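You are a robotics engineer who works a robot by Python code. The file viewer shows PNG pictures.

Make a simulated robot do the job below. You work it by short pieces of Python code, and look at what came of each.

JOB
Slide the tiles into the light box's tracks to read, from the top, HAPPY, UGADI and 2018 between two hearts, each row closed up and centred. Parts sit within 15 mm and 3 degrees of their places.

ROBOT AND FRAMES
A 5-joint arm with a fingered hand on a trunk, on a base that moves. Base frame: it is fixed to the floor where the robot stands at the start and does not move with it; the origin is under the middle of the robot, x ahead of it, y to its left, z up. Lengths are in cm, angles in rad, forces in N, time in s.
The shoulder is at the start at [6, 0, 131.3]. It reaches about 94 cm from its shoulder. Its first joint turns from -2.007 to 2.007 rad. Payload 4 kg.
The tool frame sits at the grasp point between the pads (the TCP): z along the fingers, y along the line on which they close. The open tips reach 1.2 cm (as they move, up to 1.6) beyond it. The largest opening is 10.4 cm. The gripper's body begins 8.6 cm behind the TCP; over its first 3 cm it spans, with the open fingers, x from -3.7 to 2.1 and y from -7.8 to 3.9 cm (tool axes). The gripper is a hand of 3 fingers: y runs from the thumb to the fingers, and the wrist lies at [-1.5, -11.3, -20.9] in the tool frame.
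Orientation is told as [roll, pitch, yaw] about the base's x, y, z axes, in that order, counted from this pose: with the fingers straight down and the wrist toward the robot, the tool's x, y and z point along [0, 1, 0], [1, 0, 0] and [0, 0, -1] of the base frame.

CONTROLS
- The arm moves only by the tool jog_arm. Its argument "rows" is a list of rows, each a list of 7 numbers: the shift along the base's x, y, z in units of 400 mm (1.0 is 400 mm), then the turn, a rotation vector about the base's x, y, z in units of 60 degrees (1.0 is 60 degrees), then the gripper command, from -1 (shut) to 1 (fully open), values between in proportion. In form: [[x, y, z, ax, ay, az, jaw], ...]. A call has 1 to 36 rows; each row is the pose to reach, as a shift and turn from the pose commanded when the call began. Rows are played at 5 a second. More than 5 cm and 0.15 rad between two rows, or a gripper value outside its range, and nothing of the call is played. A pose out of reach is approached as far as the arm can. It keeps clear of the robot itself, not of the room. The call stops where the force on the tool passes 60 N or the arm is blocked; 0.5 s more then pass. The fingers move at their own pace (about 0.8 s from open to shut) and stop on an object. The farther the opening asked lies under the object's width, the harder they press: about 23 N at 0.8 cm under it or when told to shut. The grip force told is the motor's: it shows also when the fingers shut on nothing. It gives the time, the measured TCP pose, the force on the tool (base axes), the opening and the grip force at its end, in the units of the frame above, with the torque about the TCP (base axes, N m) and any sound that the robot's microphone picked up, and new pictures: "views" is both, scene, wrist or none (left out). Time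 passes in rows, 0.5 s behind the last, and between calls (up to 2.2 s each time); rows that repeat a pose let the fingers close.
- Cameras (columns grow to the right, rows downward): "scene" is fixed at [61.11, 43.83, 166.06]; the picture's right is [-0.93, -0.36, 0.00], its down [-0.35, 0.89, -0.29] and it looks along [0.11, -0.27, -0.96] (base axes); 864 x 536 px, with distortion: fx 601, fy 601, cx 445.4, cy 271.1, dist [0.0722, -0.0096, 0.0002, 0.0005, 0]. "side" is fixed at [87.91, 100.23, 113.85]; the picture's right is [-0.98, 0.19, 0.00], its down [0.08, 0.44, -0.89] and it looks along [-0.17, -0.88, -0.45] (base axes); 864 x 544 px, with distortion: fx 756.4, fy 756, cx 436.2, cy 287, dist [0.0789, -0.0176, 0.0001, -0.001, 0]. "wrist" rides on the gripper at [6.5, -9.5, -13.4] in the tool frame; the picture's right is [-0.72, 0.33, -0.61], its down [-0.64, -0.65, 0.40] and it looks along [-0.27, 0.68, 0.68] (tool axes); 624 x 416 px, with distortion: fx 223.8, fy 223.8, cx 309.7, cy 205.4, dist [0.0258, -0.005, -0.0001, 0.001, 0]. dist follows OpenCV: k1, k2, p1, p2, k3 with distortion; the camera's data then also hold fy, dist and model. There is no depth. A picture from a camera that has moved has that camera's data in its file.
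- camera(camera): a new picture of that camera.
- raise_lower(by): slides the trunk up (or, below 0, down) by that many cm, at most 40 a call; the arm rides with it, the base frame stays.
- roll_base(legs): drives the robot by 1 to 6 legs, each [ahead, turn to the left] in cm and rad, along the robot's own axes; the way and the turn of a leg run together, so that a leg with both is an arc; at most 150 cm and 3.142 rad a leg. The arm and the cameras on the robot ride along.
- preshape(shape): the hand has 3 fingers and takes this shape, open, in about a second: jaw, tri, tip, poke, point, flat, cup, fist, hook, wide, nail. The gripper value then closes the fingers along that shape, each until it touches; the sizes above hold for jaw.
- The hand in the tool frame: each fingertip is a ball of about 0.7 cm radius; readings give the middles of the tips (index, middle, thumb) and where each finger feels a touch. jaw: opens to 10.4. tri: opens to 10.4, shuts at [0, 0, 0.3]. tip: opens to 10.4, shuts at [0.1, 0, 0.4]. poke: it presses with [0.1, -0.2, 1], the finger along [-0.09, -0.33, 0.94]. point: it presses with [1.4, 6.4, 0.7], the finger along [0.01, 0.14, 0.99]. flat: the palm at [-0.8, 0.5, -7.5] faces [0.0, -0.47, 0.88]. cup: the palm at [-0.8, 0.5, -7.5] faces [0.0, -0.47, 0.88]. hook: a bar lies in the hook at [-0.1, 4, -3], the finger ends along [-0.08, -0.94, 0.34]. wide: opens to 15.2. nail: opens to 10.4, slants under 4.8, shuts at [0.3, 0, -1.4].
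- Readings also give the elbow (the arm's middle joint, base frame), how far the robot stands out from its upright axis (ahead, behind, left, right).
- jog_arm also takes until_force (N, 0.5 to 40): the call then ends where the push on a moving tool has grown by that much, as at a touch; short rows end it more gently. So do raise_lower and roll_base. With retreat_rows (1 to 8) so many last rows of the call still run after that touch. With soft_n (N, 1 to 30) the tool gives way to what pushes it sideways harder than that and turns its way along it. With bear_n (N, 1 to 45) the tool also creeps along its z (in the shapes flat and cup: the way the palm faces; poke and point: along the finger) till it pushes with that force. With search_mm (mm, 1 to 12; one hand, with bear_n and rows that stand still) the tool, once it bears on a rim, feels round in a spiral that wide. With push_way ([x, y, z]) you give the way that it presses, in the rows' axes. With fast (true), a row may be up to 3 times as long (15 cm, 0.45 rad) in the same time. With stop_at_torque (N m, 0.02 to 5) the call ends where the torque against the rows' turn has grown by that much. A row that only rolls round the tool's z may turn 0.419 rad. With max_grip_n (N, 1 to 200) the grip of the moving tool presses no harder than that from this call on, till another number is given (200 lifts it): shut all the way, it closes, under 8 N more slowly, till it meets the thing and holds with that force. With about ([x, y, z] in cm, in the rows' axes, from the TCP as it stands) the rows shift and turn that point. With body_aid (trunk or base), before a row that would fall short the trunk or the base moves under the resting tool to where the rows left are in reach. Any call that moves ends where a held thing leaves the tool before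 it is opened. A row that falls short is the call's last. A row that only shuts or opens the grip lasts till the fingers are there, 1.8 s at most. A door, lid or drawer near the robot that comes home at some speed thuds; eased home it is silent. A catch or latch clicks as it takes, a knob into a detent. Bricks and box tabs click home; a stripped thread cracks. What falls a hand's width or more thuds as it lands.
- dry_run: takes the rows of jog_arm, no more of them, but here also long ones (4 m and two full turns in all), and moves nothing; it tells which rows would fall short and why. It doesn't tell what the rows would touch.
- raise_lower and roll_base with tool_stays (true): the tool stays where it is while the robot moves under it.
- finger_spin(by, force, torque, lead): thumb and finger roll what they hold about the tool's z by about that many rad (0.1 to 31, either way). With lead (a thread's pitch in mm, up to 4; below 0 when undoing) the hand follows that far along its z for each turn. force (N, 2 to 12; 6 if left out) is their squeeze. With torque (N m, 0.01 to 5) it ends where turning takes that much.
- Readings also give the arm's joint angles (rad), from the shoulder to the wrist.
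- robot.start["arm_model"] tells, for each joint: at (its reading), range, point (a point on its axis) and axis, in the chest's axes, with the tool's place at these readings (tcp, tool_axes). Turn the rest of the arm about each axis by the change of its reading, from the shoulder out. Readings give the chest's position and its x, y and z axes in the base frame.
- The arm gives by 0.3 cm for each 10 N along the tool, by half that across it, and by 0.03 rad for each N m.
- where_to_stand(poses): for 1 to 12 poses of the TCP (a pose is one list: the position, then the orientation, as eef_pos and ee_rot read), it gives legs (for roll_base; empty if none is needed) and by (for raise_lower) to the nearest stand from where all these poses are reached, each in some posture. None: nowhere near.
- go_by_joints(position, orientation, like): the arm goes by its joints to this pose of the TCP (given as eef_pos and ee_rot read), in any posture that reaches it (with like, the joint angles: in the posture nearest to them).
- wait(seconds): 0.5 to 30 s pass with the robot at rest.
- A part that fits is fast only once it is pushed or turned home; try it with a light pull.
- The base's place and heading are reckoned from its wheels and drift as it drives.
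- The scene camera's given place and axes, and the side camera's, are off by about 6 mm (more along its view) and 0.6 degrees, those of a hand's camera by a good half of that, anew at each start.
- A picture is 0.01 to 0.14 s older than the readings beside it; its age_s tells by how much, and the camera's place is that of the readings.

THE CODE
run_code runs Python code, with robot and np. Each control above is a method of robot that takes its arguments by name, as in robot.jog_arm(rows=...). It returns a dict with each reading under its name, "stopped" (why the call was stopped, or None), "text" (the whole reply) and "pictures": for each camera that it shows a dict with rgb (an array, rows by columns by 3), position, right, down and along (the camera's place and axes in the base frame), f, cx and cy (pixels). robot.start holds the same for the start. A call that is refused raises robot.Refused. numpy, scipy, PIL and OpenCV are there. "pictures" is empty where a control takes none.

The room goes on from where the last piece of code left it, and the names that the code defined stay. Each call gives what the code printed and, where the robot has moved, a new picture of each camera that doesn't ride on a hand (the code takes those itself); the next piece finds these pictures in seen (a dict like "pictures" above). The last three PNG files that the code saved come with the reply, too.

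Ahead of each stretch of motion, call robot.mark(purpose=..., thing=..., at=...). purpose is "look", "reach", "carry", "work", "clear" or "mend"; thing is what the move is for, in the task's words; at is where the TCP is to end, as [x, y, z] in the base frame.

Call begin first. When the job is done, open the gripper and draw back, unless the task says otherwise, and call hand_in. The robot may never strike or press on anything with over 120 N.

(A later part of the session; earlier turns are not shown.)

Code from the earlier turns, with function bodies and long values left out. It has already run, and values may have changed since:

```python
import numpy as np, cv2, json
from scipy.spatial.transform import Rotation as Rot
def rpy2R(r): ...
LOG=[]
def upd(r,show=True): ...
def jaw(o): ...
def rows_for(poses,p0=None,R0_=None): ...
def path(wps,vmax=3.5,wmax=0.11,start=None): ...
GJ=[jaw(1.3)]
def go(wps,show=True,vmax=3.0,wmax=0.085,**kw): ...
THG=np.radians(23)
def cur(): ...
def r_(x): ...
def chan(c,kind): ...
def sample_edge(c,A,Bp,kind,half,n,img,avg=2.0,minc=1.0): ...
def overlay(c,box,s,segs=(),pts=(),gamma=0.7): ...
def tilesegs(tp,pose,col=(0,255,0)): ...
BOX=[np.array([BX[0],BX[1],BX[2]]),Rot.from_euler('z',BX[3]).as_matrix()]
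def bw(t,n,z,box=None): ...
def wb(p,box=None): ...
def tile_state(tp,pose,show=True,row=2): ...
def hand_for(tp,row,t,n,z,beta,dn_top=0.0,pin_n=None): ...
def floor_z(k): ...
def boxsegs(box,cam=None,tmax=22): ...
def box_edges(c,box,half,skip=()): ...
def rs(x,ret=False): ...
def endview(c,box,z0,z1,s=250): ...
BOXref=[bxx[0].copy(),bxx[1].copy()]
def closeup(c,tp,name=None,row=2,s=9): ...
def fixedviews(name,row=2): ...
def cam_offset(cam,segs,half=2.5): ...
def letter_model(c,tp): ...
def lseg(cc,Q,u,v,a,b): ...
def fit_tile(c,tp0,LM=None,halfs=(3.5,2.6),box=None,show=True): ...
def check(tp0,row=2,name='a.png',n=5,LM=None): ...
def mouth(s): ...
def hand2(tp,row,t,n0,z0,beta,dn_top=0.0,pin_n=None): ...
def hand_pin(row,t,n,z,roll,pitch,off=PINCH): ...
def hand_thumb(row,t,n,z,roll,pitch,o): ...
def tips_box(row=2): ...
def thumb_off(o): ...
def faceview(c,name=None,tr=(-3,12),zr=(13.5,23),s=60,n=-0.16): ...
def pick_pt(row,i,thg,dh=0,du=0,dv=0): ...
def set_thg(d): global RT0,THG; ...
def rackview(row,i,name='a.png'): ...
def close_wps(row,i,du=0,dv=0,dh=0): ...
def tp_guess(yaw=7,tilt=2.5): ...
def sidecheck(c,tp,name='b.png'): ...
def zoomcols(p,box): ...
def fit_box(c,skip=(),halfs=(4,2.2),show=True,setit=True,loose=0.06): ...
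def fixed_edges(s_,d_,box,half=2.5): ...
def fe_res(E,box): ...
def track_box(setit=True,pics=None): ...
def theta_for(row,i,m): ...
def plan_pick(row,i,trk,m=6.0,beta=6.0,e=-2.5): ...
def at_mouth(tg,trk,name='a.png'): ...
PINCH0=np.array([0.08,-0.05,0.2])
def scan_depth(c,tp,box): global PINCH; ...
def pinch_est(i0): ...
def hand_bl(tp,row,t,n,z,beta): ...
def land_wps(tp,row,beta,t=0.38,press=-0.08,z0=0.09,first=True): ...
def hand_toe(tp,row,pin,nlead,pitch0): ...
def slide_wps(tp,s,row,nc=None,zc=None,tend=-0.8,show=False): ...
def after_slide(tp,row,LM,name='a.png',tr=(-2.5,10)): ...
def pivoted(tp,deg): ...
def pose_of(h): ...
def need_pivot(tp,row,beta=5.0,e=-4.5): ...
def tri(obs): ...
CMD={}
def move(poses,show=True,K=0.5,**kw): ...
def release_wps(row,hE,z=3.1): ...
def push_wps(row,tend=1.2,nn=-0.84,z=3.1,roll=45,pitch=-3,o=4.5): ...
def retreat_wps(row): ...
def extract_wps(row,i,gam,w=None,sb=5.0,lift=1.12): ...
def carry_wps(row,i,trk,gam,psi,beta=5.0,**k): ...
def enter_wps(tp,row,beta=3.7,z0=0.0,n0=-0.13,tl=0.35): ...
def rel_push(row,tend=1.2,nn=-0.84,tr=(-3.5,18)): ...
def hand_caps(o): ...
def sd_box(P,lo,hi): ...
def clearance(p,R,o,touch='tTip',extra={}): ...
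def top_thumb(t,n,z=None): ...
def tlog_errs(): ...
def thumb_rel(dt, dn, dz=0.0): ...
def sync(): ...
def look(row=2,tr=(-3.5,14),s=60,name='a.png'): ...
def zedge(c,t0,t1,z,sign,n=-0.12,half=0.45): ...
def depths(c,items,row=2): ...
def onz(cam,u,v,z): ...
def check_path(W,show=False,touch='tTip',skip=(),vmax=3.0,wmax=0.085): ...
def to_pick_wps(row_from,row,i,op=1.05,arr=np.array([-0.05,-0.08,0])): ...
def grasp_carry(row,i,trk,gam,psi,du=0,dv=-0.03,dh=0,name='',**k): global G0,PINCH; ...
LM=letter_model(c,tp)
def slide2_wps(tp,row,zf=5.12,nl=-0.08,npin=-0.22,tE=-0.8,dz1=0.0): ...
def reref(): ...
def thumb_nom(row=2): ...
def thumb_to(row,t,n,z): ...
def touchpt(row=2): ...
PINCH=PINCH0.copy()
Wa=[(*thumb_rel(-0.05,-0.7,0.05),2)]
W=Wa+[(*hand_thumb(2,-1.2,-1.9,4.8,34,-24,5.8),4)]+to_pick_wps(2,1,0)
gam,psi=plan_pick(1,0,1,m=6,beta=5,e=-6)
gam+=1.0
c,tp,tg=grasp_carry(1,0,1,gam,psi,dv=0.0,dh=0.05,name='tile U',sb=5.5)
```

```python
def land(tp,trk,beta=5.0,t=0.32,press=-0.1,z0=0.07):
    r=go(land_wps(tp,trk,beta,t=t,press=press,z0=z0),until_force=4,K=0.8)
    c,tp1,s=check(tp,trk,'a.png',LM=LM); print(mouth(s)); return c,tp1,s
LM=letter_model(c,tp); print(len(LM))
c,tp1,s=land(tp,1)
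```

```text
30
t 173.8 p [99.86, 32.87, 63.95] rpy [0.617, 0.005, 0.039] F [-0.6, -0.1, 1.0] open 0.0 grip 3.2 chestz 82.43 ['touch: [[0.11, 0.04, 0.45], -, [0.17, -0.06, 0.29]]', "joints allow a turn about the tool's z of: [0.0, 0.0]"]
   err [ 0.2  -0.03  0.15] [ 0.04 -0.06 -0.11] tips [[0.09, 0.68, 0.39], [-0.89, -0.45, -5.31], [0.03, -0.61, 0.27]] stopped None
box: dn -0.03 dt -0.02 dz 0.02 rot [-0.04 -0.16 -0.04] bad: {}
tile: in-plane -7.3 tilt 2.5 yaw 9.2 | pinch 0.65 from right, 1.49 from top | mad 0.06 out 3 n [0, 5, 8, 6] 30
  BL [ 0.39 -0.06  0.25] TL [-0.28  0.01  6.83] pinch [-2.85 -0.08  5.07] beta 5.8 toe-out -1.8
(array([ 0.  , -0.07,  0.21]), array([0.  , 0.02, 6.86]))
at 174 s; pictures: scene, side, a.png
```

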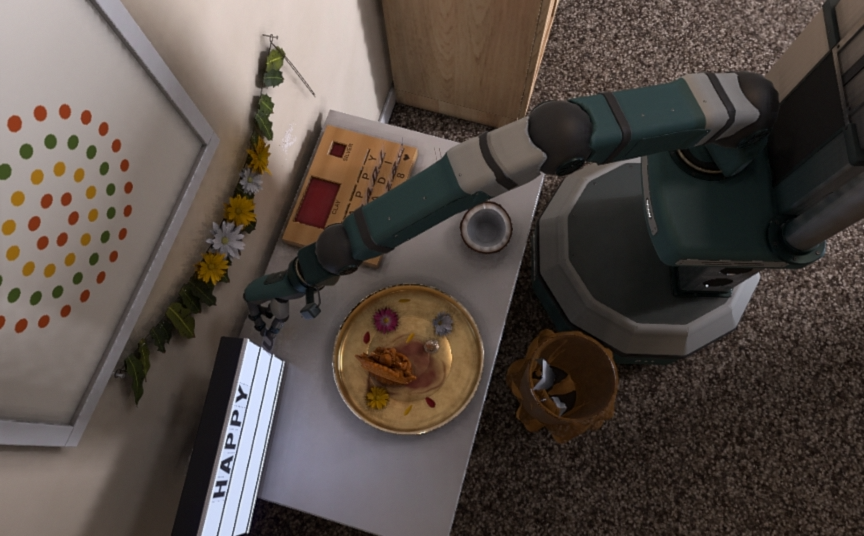

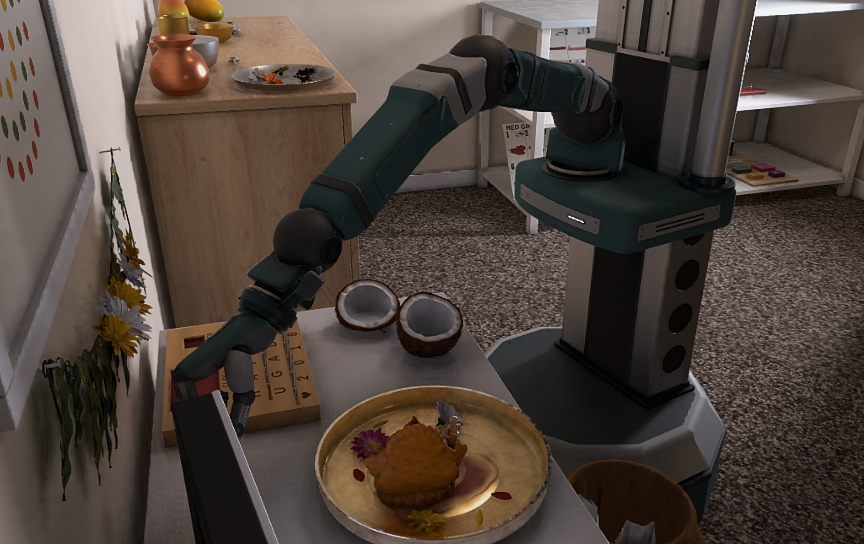

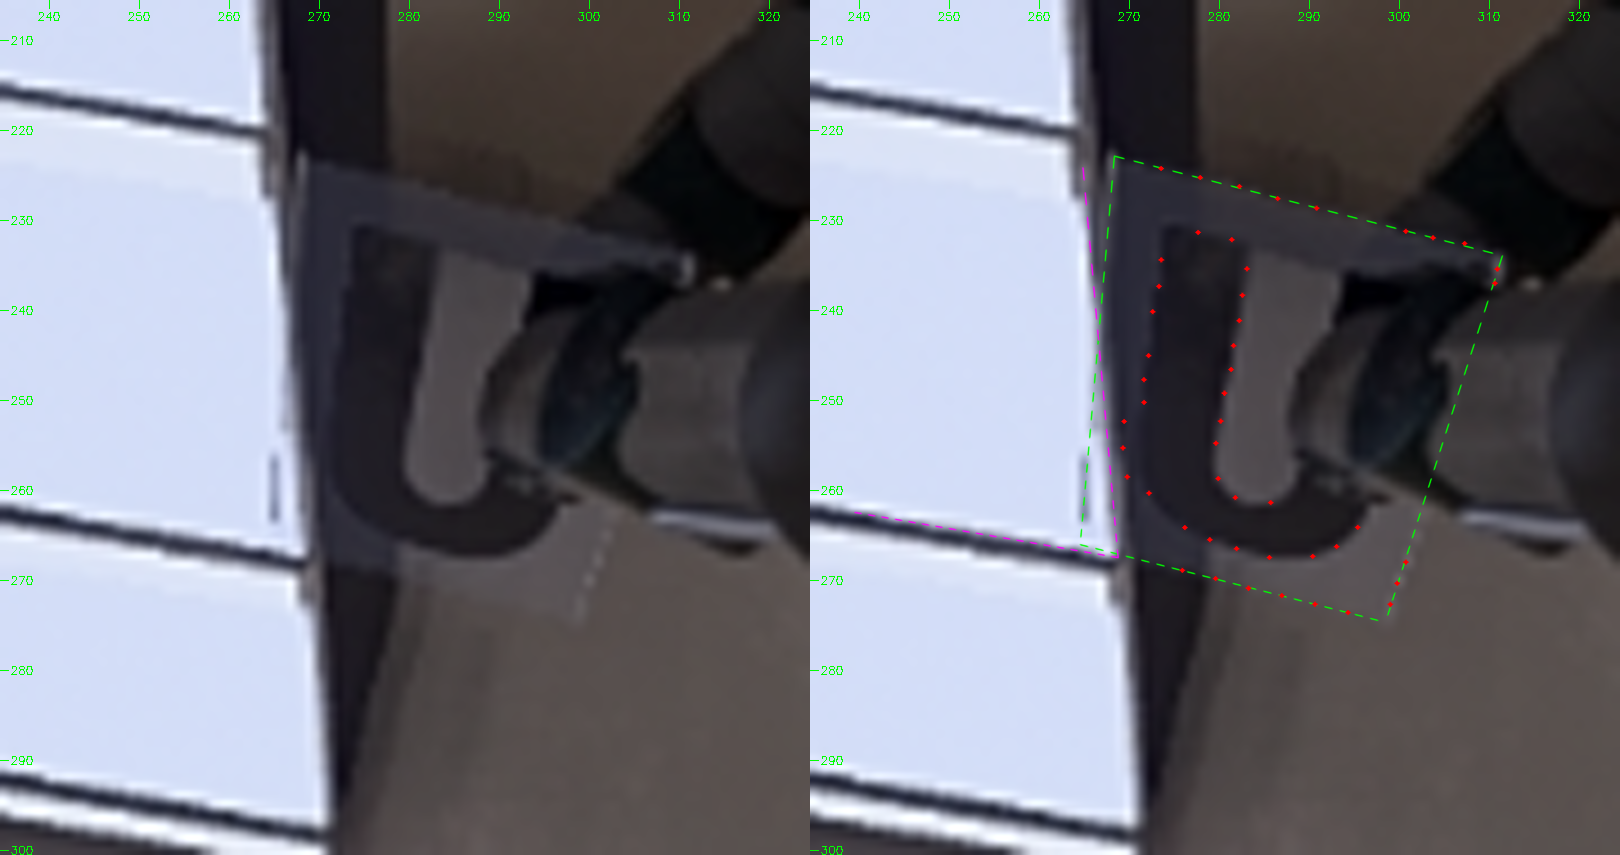

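```python
def enter(tm,trk,beta=3.7,z0=0.02,n0=-0.12,tg=None):
    r=go(enter_wps(tm,trk,beta=beta,z0=z0,n0=n0),until_force=4,K=0.8)
    c,tp2,s=check(tm if tg is None else tg,trk,'a.png',LM=LM); print(mouth(s)); faceview(c,'b.png',tr=(-4,6),zr=(floor_z(trk)-1,floor_z(trk)+7.7),s=90,n=-0.12); return c,tp2,s
c,tp2,s=enter(0.55*tp+0.45*tp1,1,beta=3.8,z0=0.02)
```

```text
t 175.1 p [99.7, 33.4, 63.81] rpy [0.592, -0.003, 0.07] F [0.6, 0.7, -0.6] open 0.0 grip 3.0 chestz 82.43 ['touch: [[0.04, 0.11, 0.43], -, [0.08, -0.09, 0.28]]', "joints allow a turn about the tool's z of: [0.0, 0.0]"]
   err [ 0.04 -0.04 -0.03] [ 0.01 -0.    0.02] tips [[0.09, 0.68, 0.39], [-0.89, -0.45, -5.31], [0.03, -0.61, 0.27]] stopped None
box: dn 0.01 dt -0.06 dz -0.04 rot [-0.   -0.18 -0.05] bad: {'face1': 0.75}
tile: in-plane -7.6 tilt 2.0 yaw 8.3 | pinch 0.68 from right, 1.50 from top | mad 0.07 out 0 n [0, 5, 7, 5] 20
  BL [ 0.77 -0.14  0.11] TL [ 0.31 -0.11  6.72] pinch [-2.29 -0.17  5.03] beta 3.9 toe-out -1.0
(array([ 0.  , -0.16,  0.06]), array([ 0.  , -0.12,  6.69]))
at 175 s; pictures: scene, side, a.png, b.png
```

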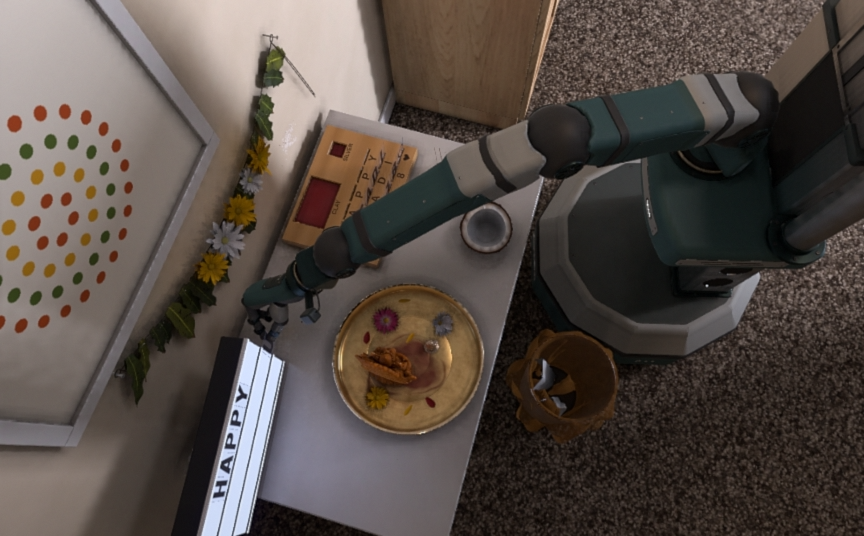

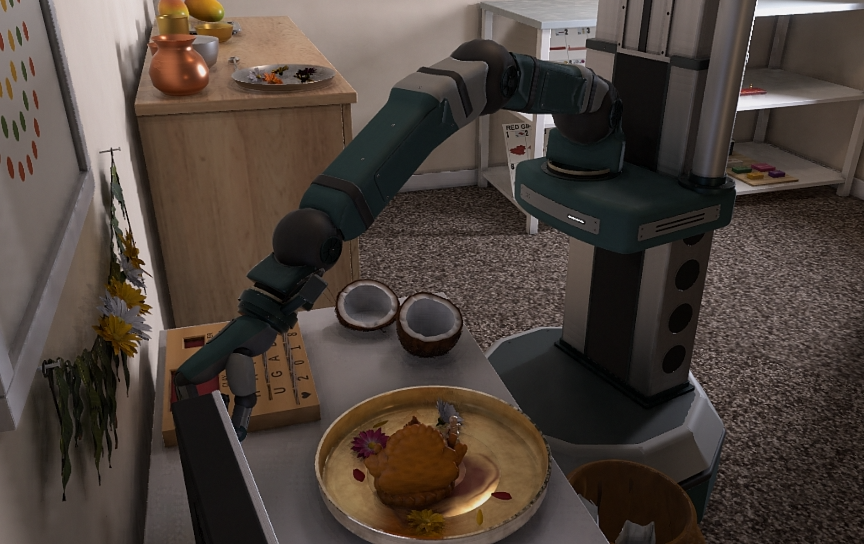

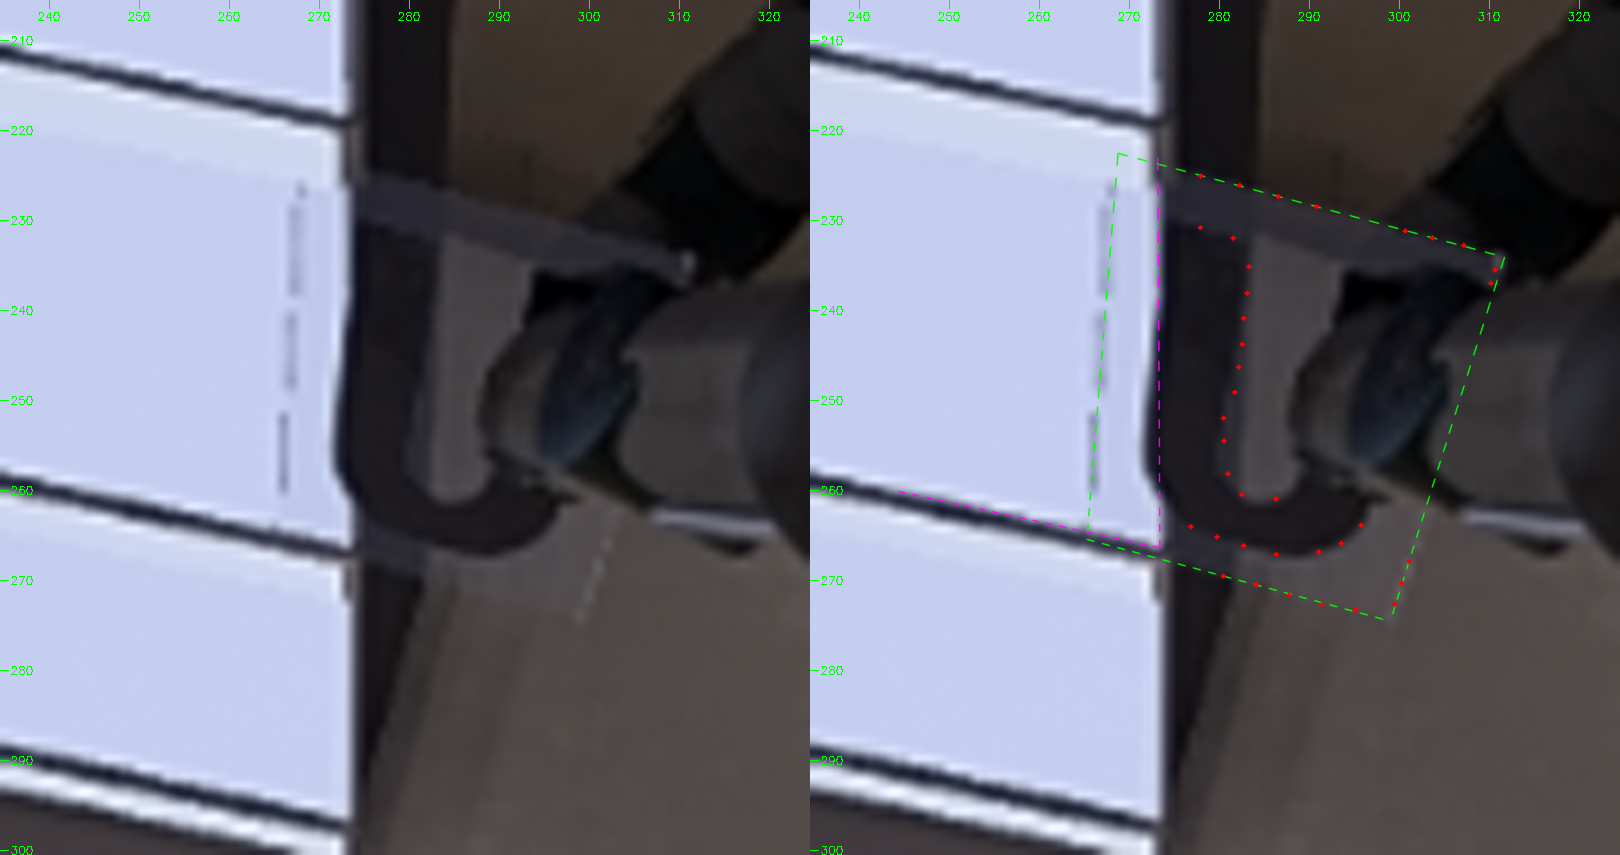

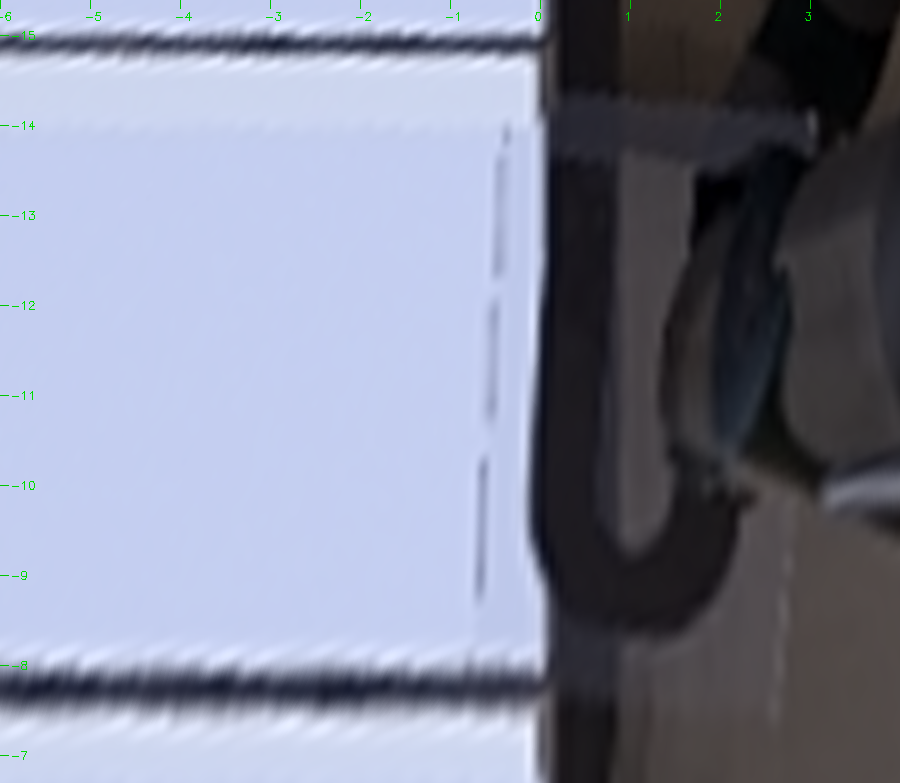

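```python
def go_release(W,o=1.4,K=0.8):
    # first row only opens the grip (exactly zero shift), so that it lasts till the fingers are there
    g0=GJ[0]; GJ[0]=jaw(o); P=path(W,3.0,0.085); GJ[0]=g0
    rows=[[0,0,0,0,0,0,jaw(o)]]+rows_for(P,CMD['p'],CMD['R']); p0=CMD['p'].copy()
    r=upd(robot.jog_arm(rows=rows)); GJ[0]=P[-1][2]
    p,q,g=P[-1]; pe,Re=cur(); Rt=rpy2R(q); dv=Rot.from_matrix(Re@Rt.T).as_rotvec()
    CMD.update(p=np.array(p)+K*(pe-p),R=Rot.from_rotvec(K*dv).as_matrix()@Rt); print('   err',np.round(pe-p,2),'rows',len(rows),'time',round(LOG[-1]['time']-LOG[-2]['time'],1),r['stopped']); return r
def release2_wps(row,z=3.2):
    return [(*hand_thumb(row,-1.9,-1.75,4.3,38,-2,2.8),2),(*hand_thumb(row,-2.85,-1.15,z+0.2,43,-3,4.1),2),(*hand_thumb(row,-2.8,-0.1,z,45,-3,4.5),2)]
def slide(tp,trk,tr=(-2.5,13),**k):
    W=slide2_wps(tp,trk,**k)
    for w in W: tile_state(tp,pose_of(w),True,trk)
    r=go(W,until_force=4,K=0.8); return after_slide(tp,trk,LM,'a.png',tr=tr)
c,tp3,s=slide(tp2,1,nl=-0.11,npin=-0.2,tr=(-2.5,6))
assert s['BL'][0]>1.75 and abs(s['beta'])<3
check_path(release2_wps(1)+push_wps(1,1.2,-0.72))
robot.mark(purpose='work',thing='tile U',at=list(map(float,hand_thumb(1,1.2,-0.72,3.2,45,-3,4.5)[0])))
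r=go_release(release2_wps(1)); c=look(1,tr=(-4,8),name='b.png'); print(thumb_nom(1)); track_box(False);
```

```text
BL [ 1.43 -0.11  0.27] TL [ 0.68 -0.11  6.85] pinch [-1.84 -0.24  5.05] beta 6.5 toe-out -2.7
  BL [ 2.45 -0.11  0.32] TL [ 1.73 -0.11  6.91] pinch [-0.8  -0.2   5.12] beta 6.2 toe-out -1.9
t 176.5 p [99.27, 34.83, 63.96] rpy [0.634, 0.004, 0.051] F [1.1, 0.0, -0.3] open 0.0 grip 2.5 chestz 82.43 ['touch: [[0.11, 0.05, 0.31], -, [0.03, -0.02, 0.28]]', "joints allow a turn about the tool's z of: [0.0, 0.0]"]
   err [-0.06 -0.    0.05] [ 0.13  0.16 -0.14] tips [[0.09, 0.68, 0.39], [-0.89, -0.45, -5.31], [0.03, -0.61, 0.27]] stopped None
box: dn -0.05 dt 0.01 dz 0.02 rot [-0.02 -0.15 -0.11] bad: {'face1': 0.74}
tile: in-plane -10.4 tilt 1.5 yaw 7.0 | pinch 0.65 from right, 1.52 from top | mad 0.06 out 0 n [0, 5, 3, 1] 28
  BL [ 2.18 -0.03  0.19] TL [ 1.76 -0.04  6.8 ] pinch [-0.86 -0.2   5.11] beta 3.6 toe-out -3.3
(array([ 0.  , -0.16,  0.06]), array([ 0.  , -0.14,  6.69]))
Traceback (most recent call last):
  File "code120", line 16, in <module>
    assert s['BL'][0]>1.75 and abs(s['beta'])<3
           ^^^^^^^^^^^^^^^^^^^^^^^^^^^^^^^^^^^^
AssertionError
at 177 s; pictures: scene, side, a.png
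```

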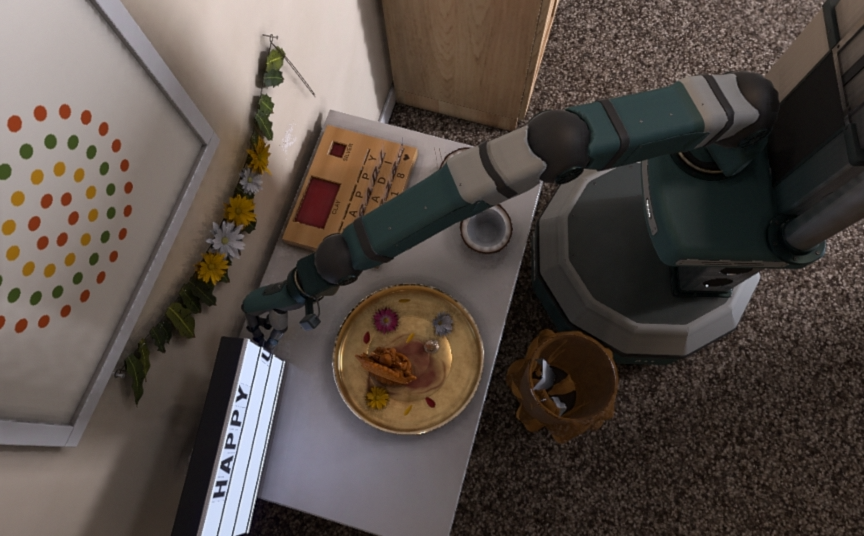

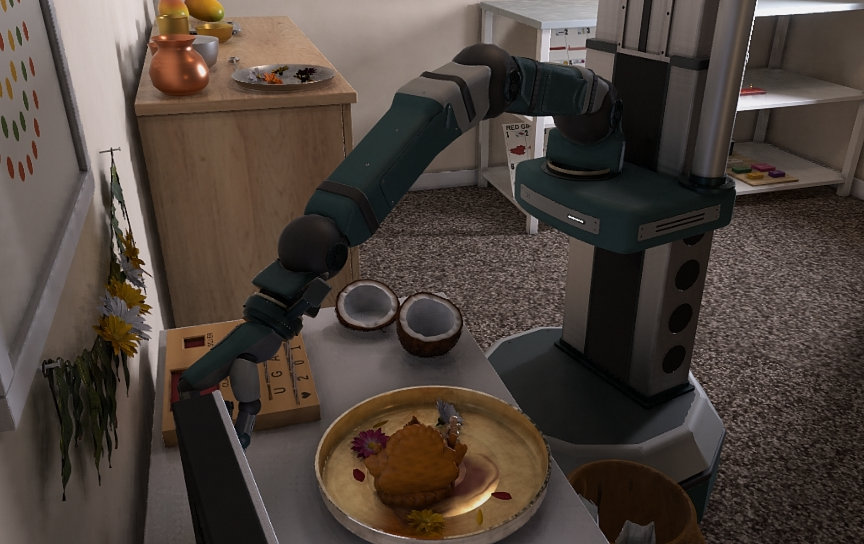

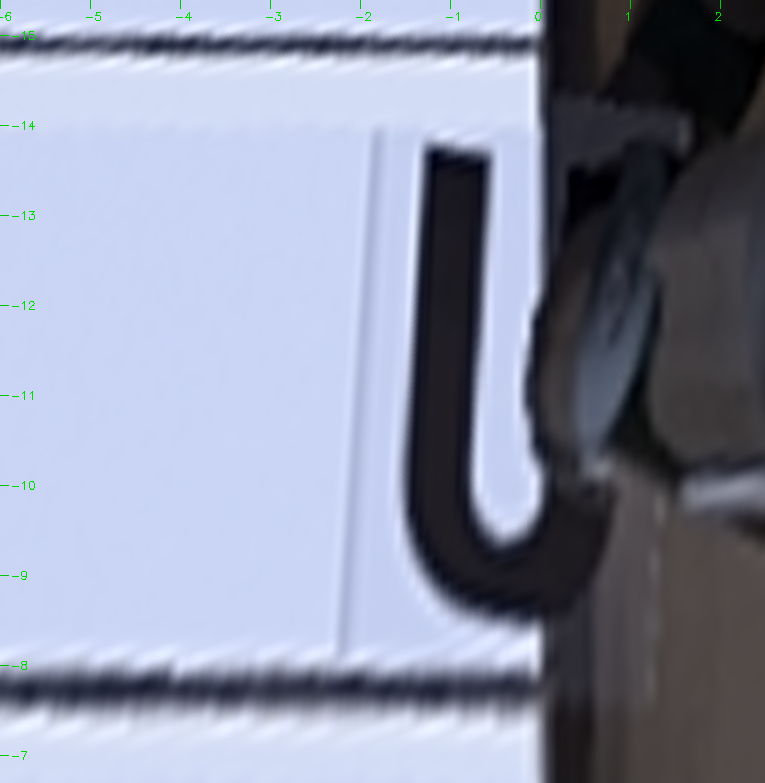

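```python
check_path(release2_wps(1)+push_wps(1,1.2,-0.72))
robot.mark(purpose='work',thing='tile U',at=list(map(float,hand_thumb(1,1.2,-0.72,3.2,45,-3,4.5)[0])))
r=go_release(release2_wps(1)); c=look(1,tr=(-4,8),name='b.png'); print(thumb_nom(1)); track_box(False);
```

```text
least clearances [(('iTip', 'body'), (0.66, 11)), (('tTip', 'body'), (0.73, 11)), (('tMid', 'body'), (1.13, 11)), (('iMid', 'body'), (1.43, 11)), (('tMid', 'rail2'), (1.47, 11))]
t 179.3 p [102.93, 32.93, 62.19] rpy [0.781, -0.05, -0.056] F [0.5, -0.3, 0.1] open 4.28 grip 0.1 chestz 82.43 ["joints allow a turn about the tool's z of: [0.0, 0.0]"]
   err [-0.04  0.1  -0.06] rows 7 time 2.8 None
box: dn -0.05 dt 0.02 dz 0.02 rot [ 0.07 -0.23 -0.18] bad: {}
[[-4.33  5.6   3.31]
 [-7.45  1.23  6.25]
 [-2.68 -0.15  3.11]]
[-2.71 -0.12  3.15]
box moved: n 0.555 t 1.687 yaw 0.71 {}
at 179 s; pictures: scene, side, b.png
```

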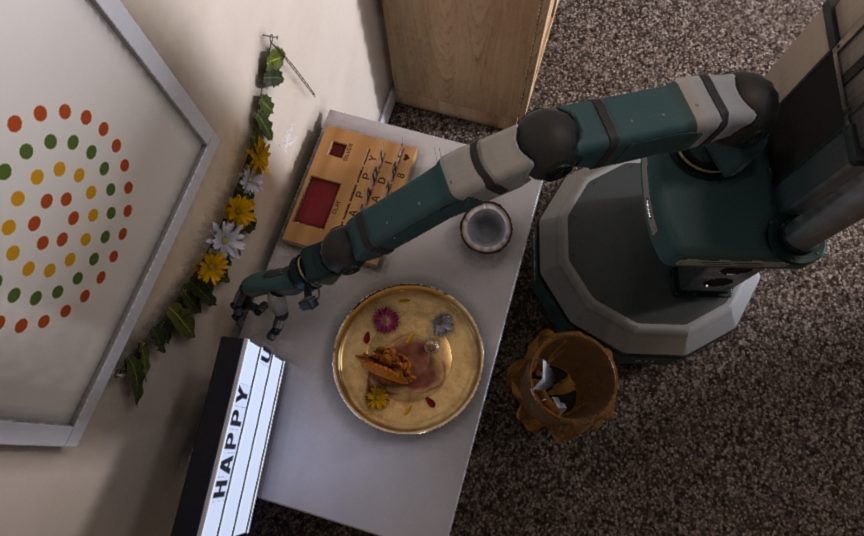

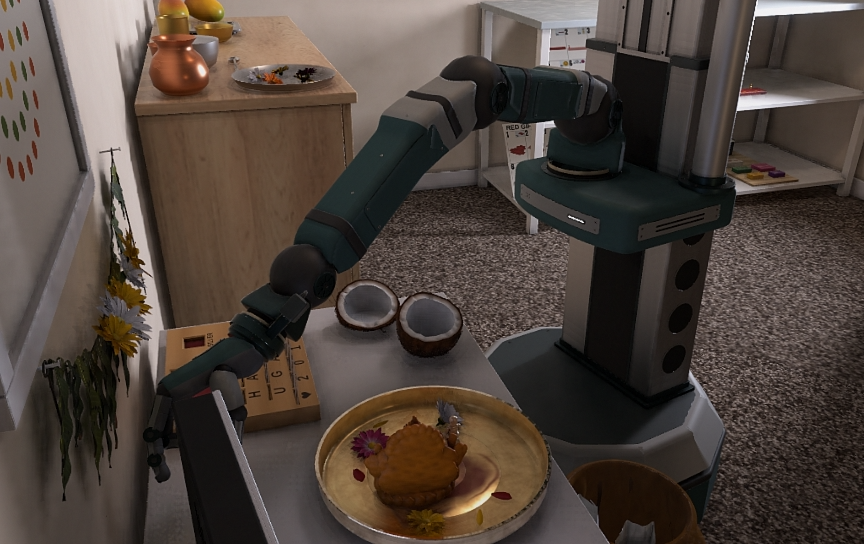

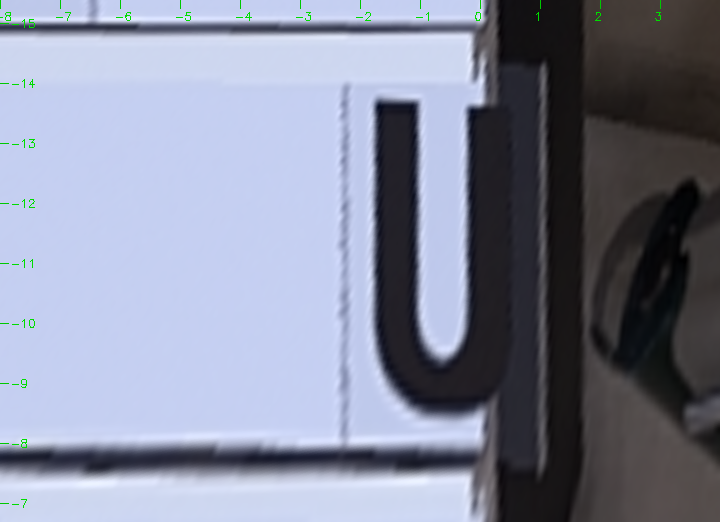

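```python
def ph1_wps(row,z=3.2): return [(*hand_thumb(row,-2.0,-0.08,z,45,-3,4.5),1),(*hand_thumb(row,-1.0,-0.33,z,45,-3,4.5),2)]
def ph2_wps(row,tend=1.15,nn=-0.72,z=3.2): return [(*hand_thumb(row,-0.6,-0.62,z,45,-3,4.5),1),(*hand_thumb(row,0.0,nn-0.03,z,45,-3,4.5),1),(*hand_thumb(row,tend,nn,z,45,-3,4.5),2)]
r=go(ph1_wps(1)+ph2_wps(1),until_force=5,K=0.8); c=look(1,tr=(-4,8)); print(thumb_nom(1),touchpt(1)); track_box(False);
```

```text
t 181.6 p [101.3, 36.75, 62.14] rpy [0.784, -0.054, -0.009] F [-1.0, 0.5, 0.3] open 4.28 grip 0.1 chestz 82.43 ["joints allow a turn about the tool's z of: [0.0, 0.0]"]
   err [-0.08  0.07 -0.08] [-0.11 -0.08  0.17] tips [[0.0, 2.87, 0.43], [-0.85, -0.3, -4.74], [0.02, -3.11, 0.34]] stopped None
box: dn -0.14 dt 0.00 dz 0.03 rot [-0.04 -0.26 -0.15] bad: {'back': -0.48}
[[-0.1   5.08  3.28]
 [-3.43  0.84  6.18]
 [ 1.28 -0.74  3.06]]
[ 1.25 -0.7   3.1 ] None
box moved: n 0.557 t 1.695 yaw 0.71 {}
at 182 s; pictures: scene, side, a.png
```

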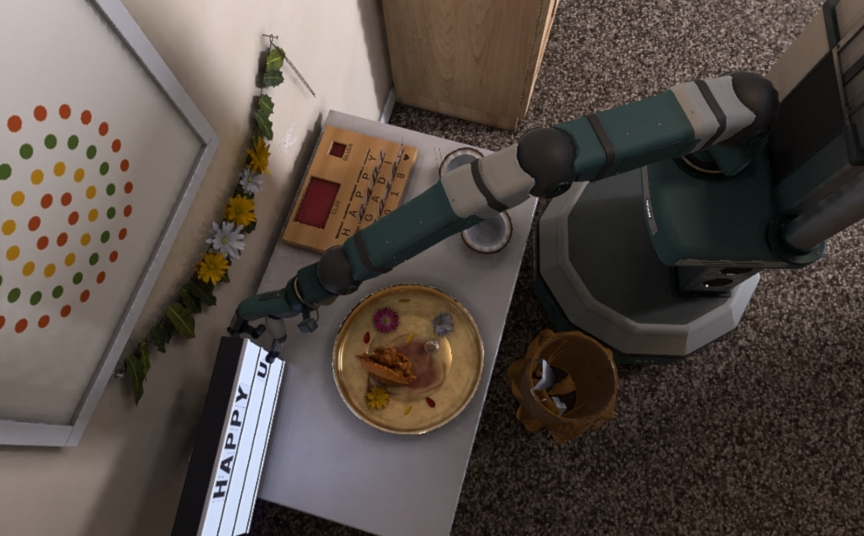

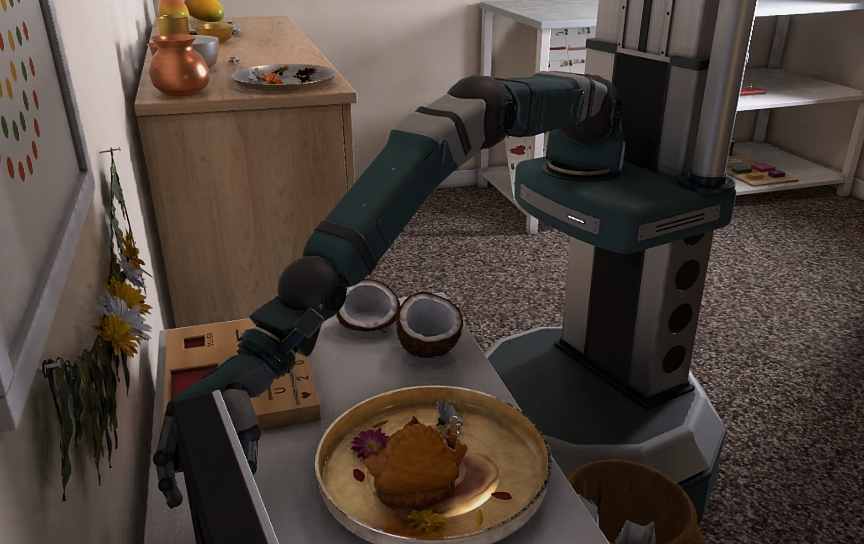

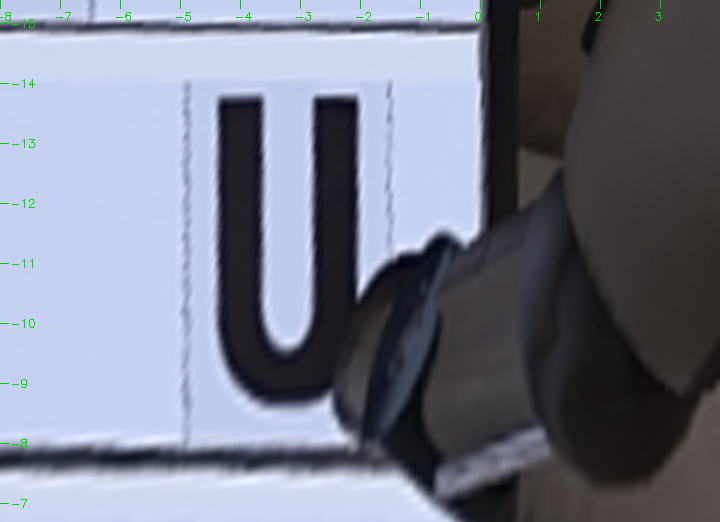

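```python
def retreat_wps(row):
    t=thumb_nom(row)[0]
    return [(*hand_thumb(row,t-0.05,-1.15,3.2,45,-3,4.5),1),(*hand_thumb(row,-1.6,-1.35,3.3,44,-3,4.5),2)]
def to_pick_wps(row_from,row,i,op=1.05,arr=np.array([-0.05,-0.05,-0.03])):
    z=max(floor_z(row_from)+4.5,12.0) if row_from<2 else 17.0
    if row_from==0: z=8.5
    pk=lambda dh:pick_pt(row,i,THG,dh)-arr
    return [(bw(-8,-0.8,z),np.radians(38),np.radians(-2),jaw(2.4),3),(pk(3.2)+[0,1.5,1.2],THG,0,jaw(op),None),(pk(2.2),THG,0,jaw(op),2),(pk(0),THG,0,jaw(op),3)]
def next_pick(trk_from,row,i,trk,name,Wa=None,extra=1.0):
    global PINCH
    PINCH=PINCH0.copy(); gam,psi=plan_pick(row,i,trk,m=6,beta=5,e=-6)
    W=(retreat_wps(trk_from) if Wa is None else Wa)+to_pick_wps(trk_from,row,i); check_path(W)
    robot.mark(purpose='reach',thing=name,at=list(map(float,W[-1][0])))
    r=go(W,K=0.8); c=rackview(row,i); track_box(True); return gam+extra,psi
gam,psi=next_pick(1,1,1,1,'tile G')
```

```text
theta 18.8 gamma 12.5
least clearances [(('iTip', 'body'), (0.24, 0)), (('iMid', 'body'), (1.08, 0)), (('tTip', 'body'), (1.15, 0)), (('tMid', 'body'), (1.55, 0)), (('tMid', 'rail2'), (1.77, 0))]
t 186.0 p [96.01, 2.45, 57.52] rpy [0.333, -0.01, -0.033] F [1.1, -0.4, 0.0] open 1.09 grip 0.0 chestz 82.43 ["joints allow a turn about the tool's z of: [0.0, 0.0]"]
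   err [ 0.02 -0.09  0.17] [ 0.21 -0.6   0.01] tips [[0.14, 1.16, 0.44], [-0.93, -0.44, -4.67], [0.02, -1.32, 0.29]] stopped None
pinch in rack [-3.2   4.79  3.75] slot ('G', -4.31, 4.72) misalign 6.1
box moved: n 0.555 t 1.691 yaw 0.71 {}
at 186 s; pictures: scene, side, a.png
```

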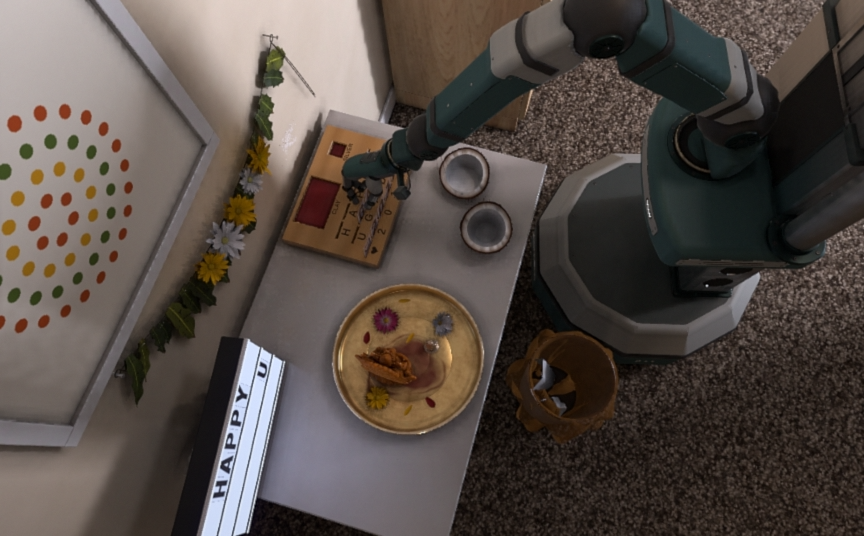

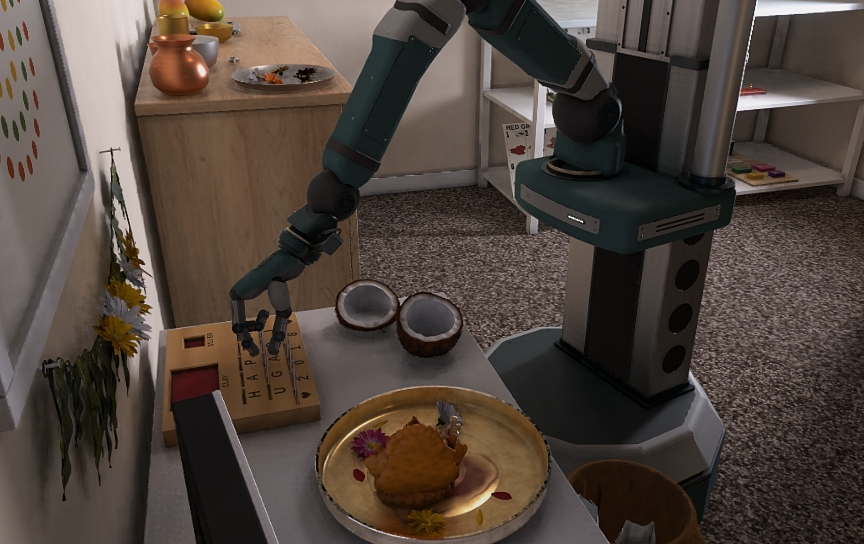

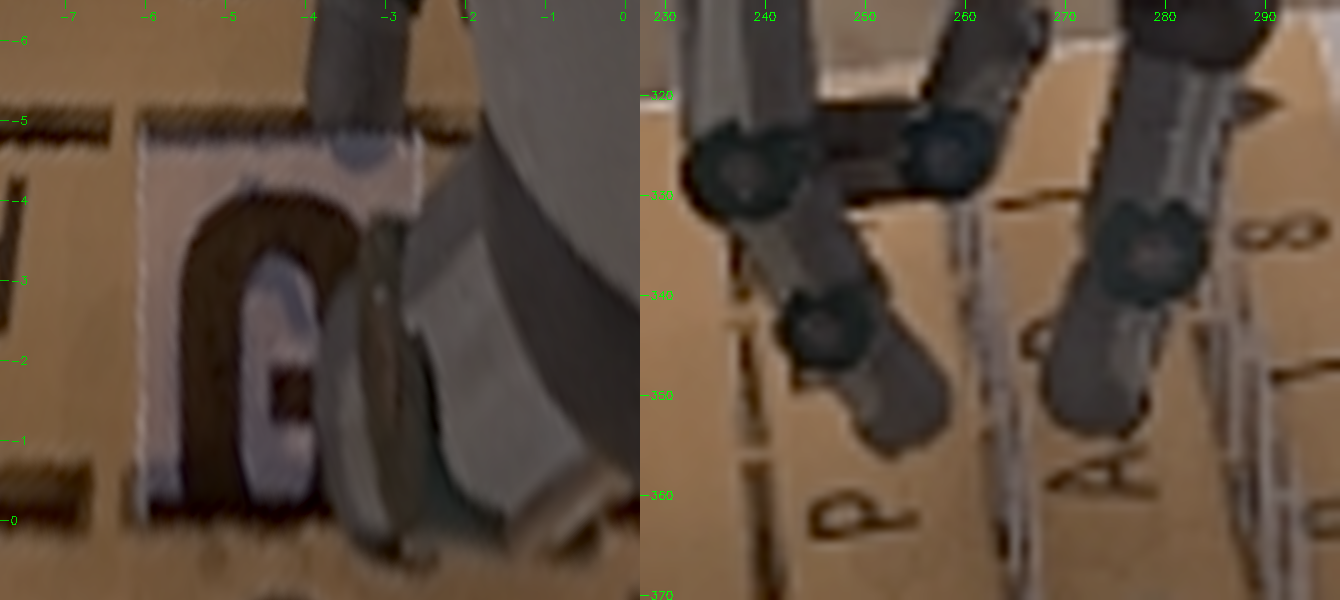

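```python
c,tp,tg=grasp_carry(1,1,1,gam,psi,dv=-0.02,dh=0.05,name='tile G',sb=6.5)
```

```text
t 187.6 p [96.04, 2.28, 57.32] rpy [0.328, -0.001, -0.033] F [0.2, -0.6, -0.3] open 0.01 grip 3.0 chestz 82.43 ['mean force: [0.4, -0.28, 0.32]', 'touch: [[0.11, 0.19, 0.4], -, [0.1, 0.18, 0.44]]', "joints allow a turn about the tool's z of: [0.0, 0.0]"]
   err [ 0.08 -0.15 -0.04] [-0.03 -0.07  0.03] tips [[0.12, 0.72, 0.48], [-0.9, -0.31, -5.21], [0.02, -0.48, 0.28]] stopped None
pinch in rack [-3.08  4.77  3.56] slot ('G', -4.31, 4.72) misalign 6.1
PINCH [0.11 0.18 0.4 ]
extract: w 2.82 sideways -1.65
least clearances [(('iProx', 'flowers'), (3.59, 20)), (('iTip', 'body'), (3.67, 20)), (('iTip', 'rail2'), (3.8, 20)), (('palm', 'flowers'), (3.87, 20)), (('tTip', 'rail2'), (3.91, 20))]
t 192.4 p [99.26, 31.46, 64.04] rpy [0.658, -0.014, 0.015] F [-0.3, 1.3, -0.3] open 0.01 grip 2.8 chestz 82.43 ['touch: [[0.03, 0.25, 0.43], -, [0.12, 0.06, 0.43]]', "joints allow a turn about the tool's z of: [0.0, 0.0]"]
   err [0.05 0.19 0.02] [ 0.14  0.14 -0.02] tips [[0.12, 0.72, 0.48], [-0.9, -0.31, -5.21], [0.02, -0.48, 0.28]] stopped None
PINCH [0.1  0.17 0.41]
box: dn 0.00 dt 0.01 dz 0.02 rot [ 0.01 -0.22  0.02] bad: {}
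tile: in-plane -14.7 tilt 2.3 yaw 7.8 | pinch 0.61 from right, 1.56 from top | mad 0.07 out 0 n [9, 5, 8, 8] 0
  BL [-0.95 -0.61  0.27] TL [-1.39 -0.74  6.88] pinch [-4.05 -0.91  5.13] beta 3.8 toe-out -4.3
beta 3.5 toe-out -3.9 [37.17  0.19]
beta 5 toe-out -5.1 [38.67  0.41]
at 192 s; pictures: scene, side, b.png, a.png
```

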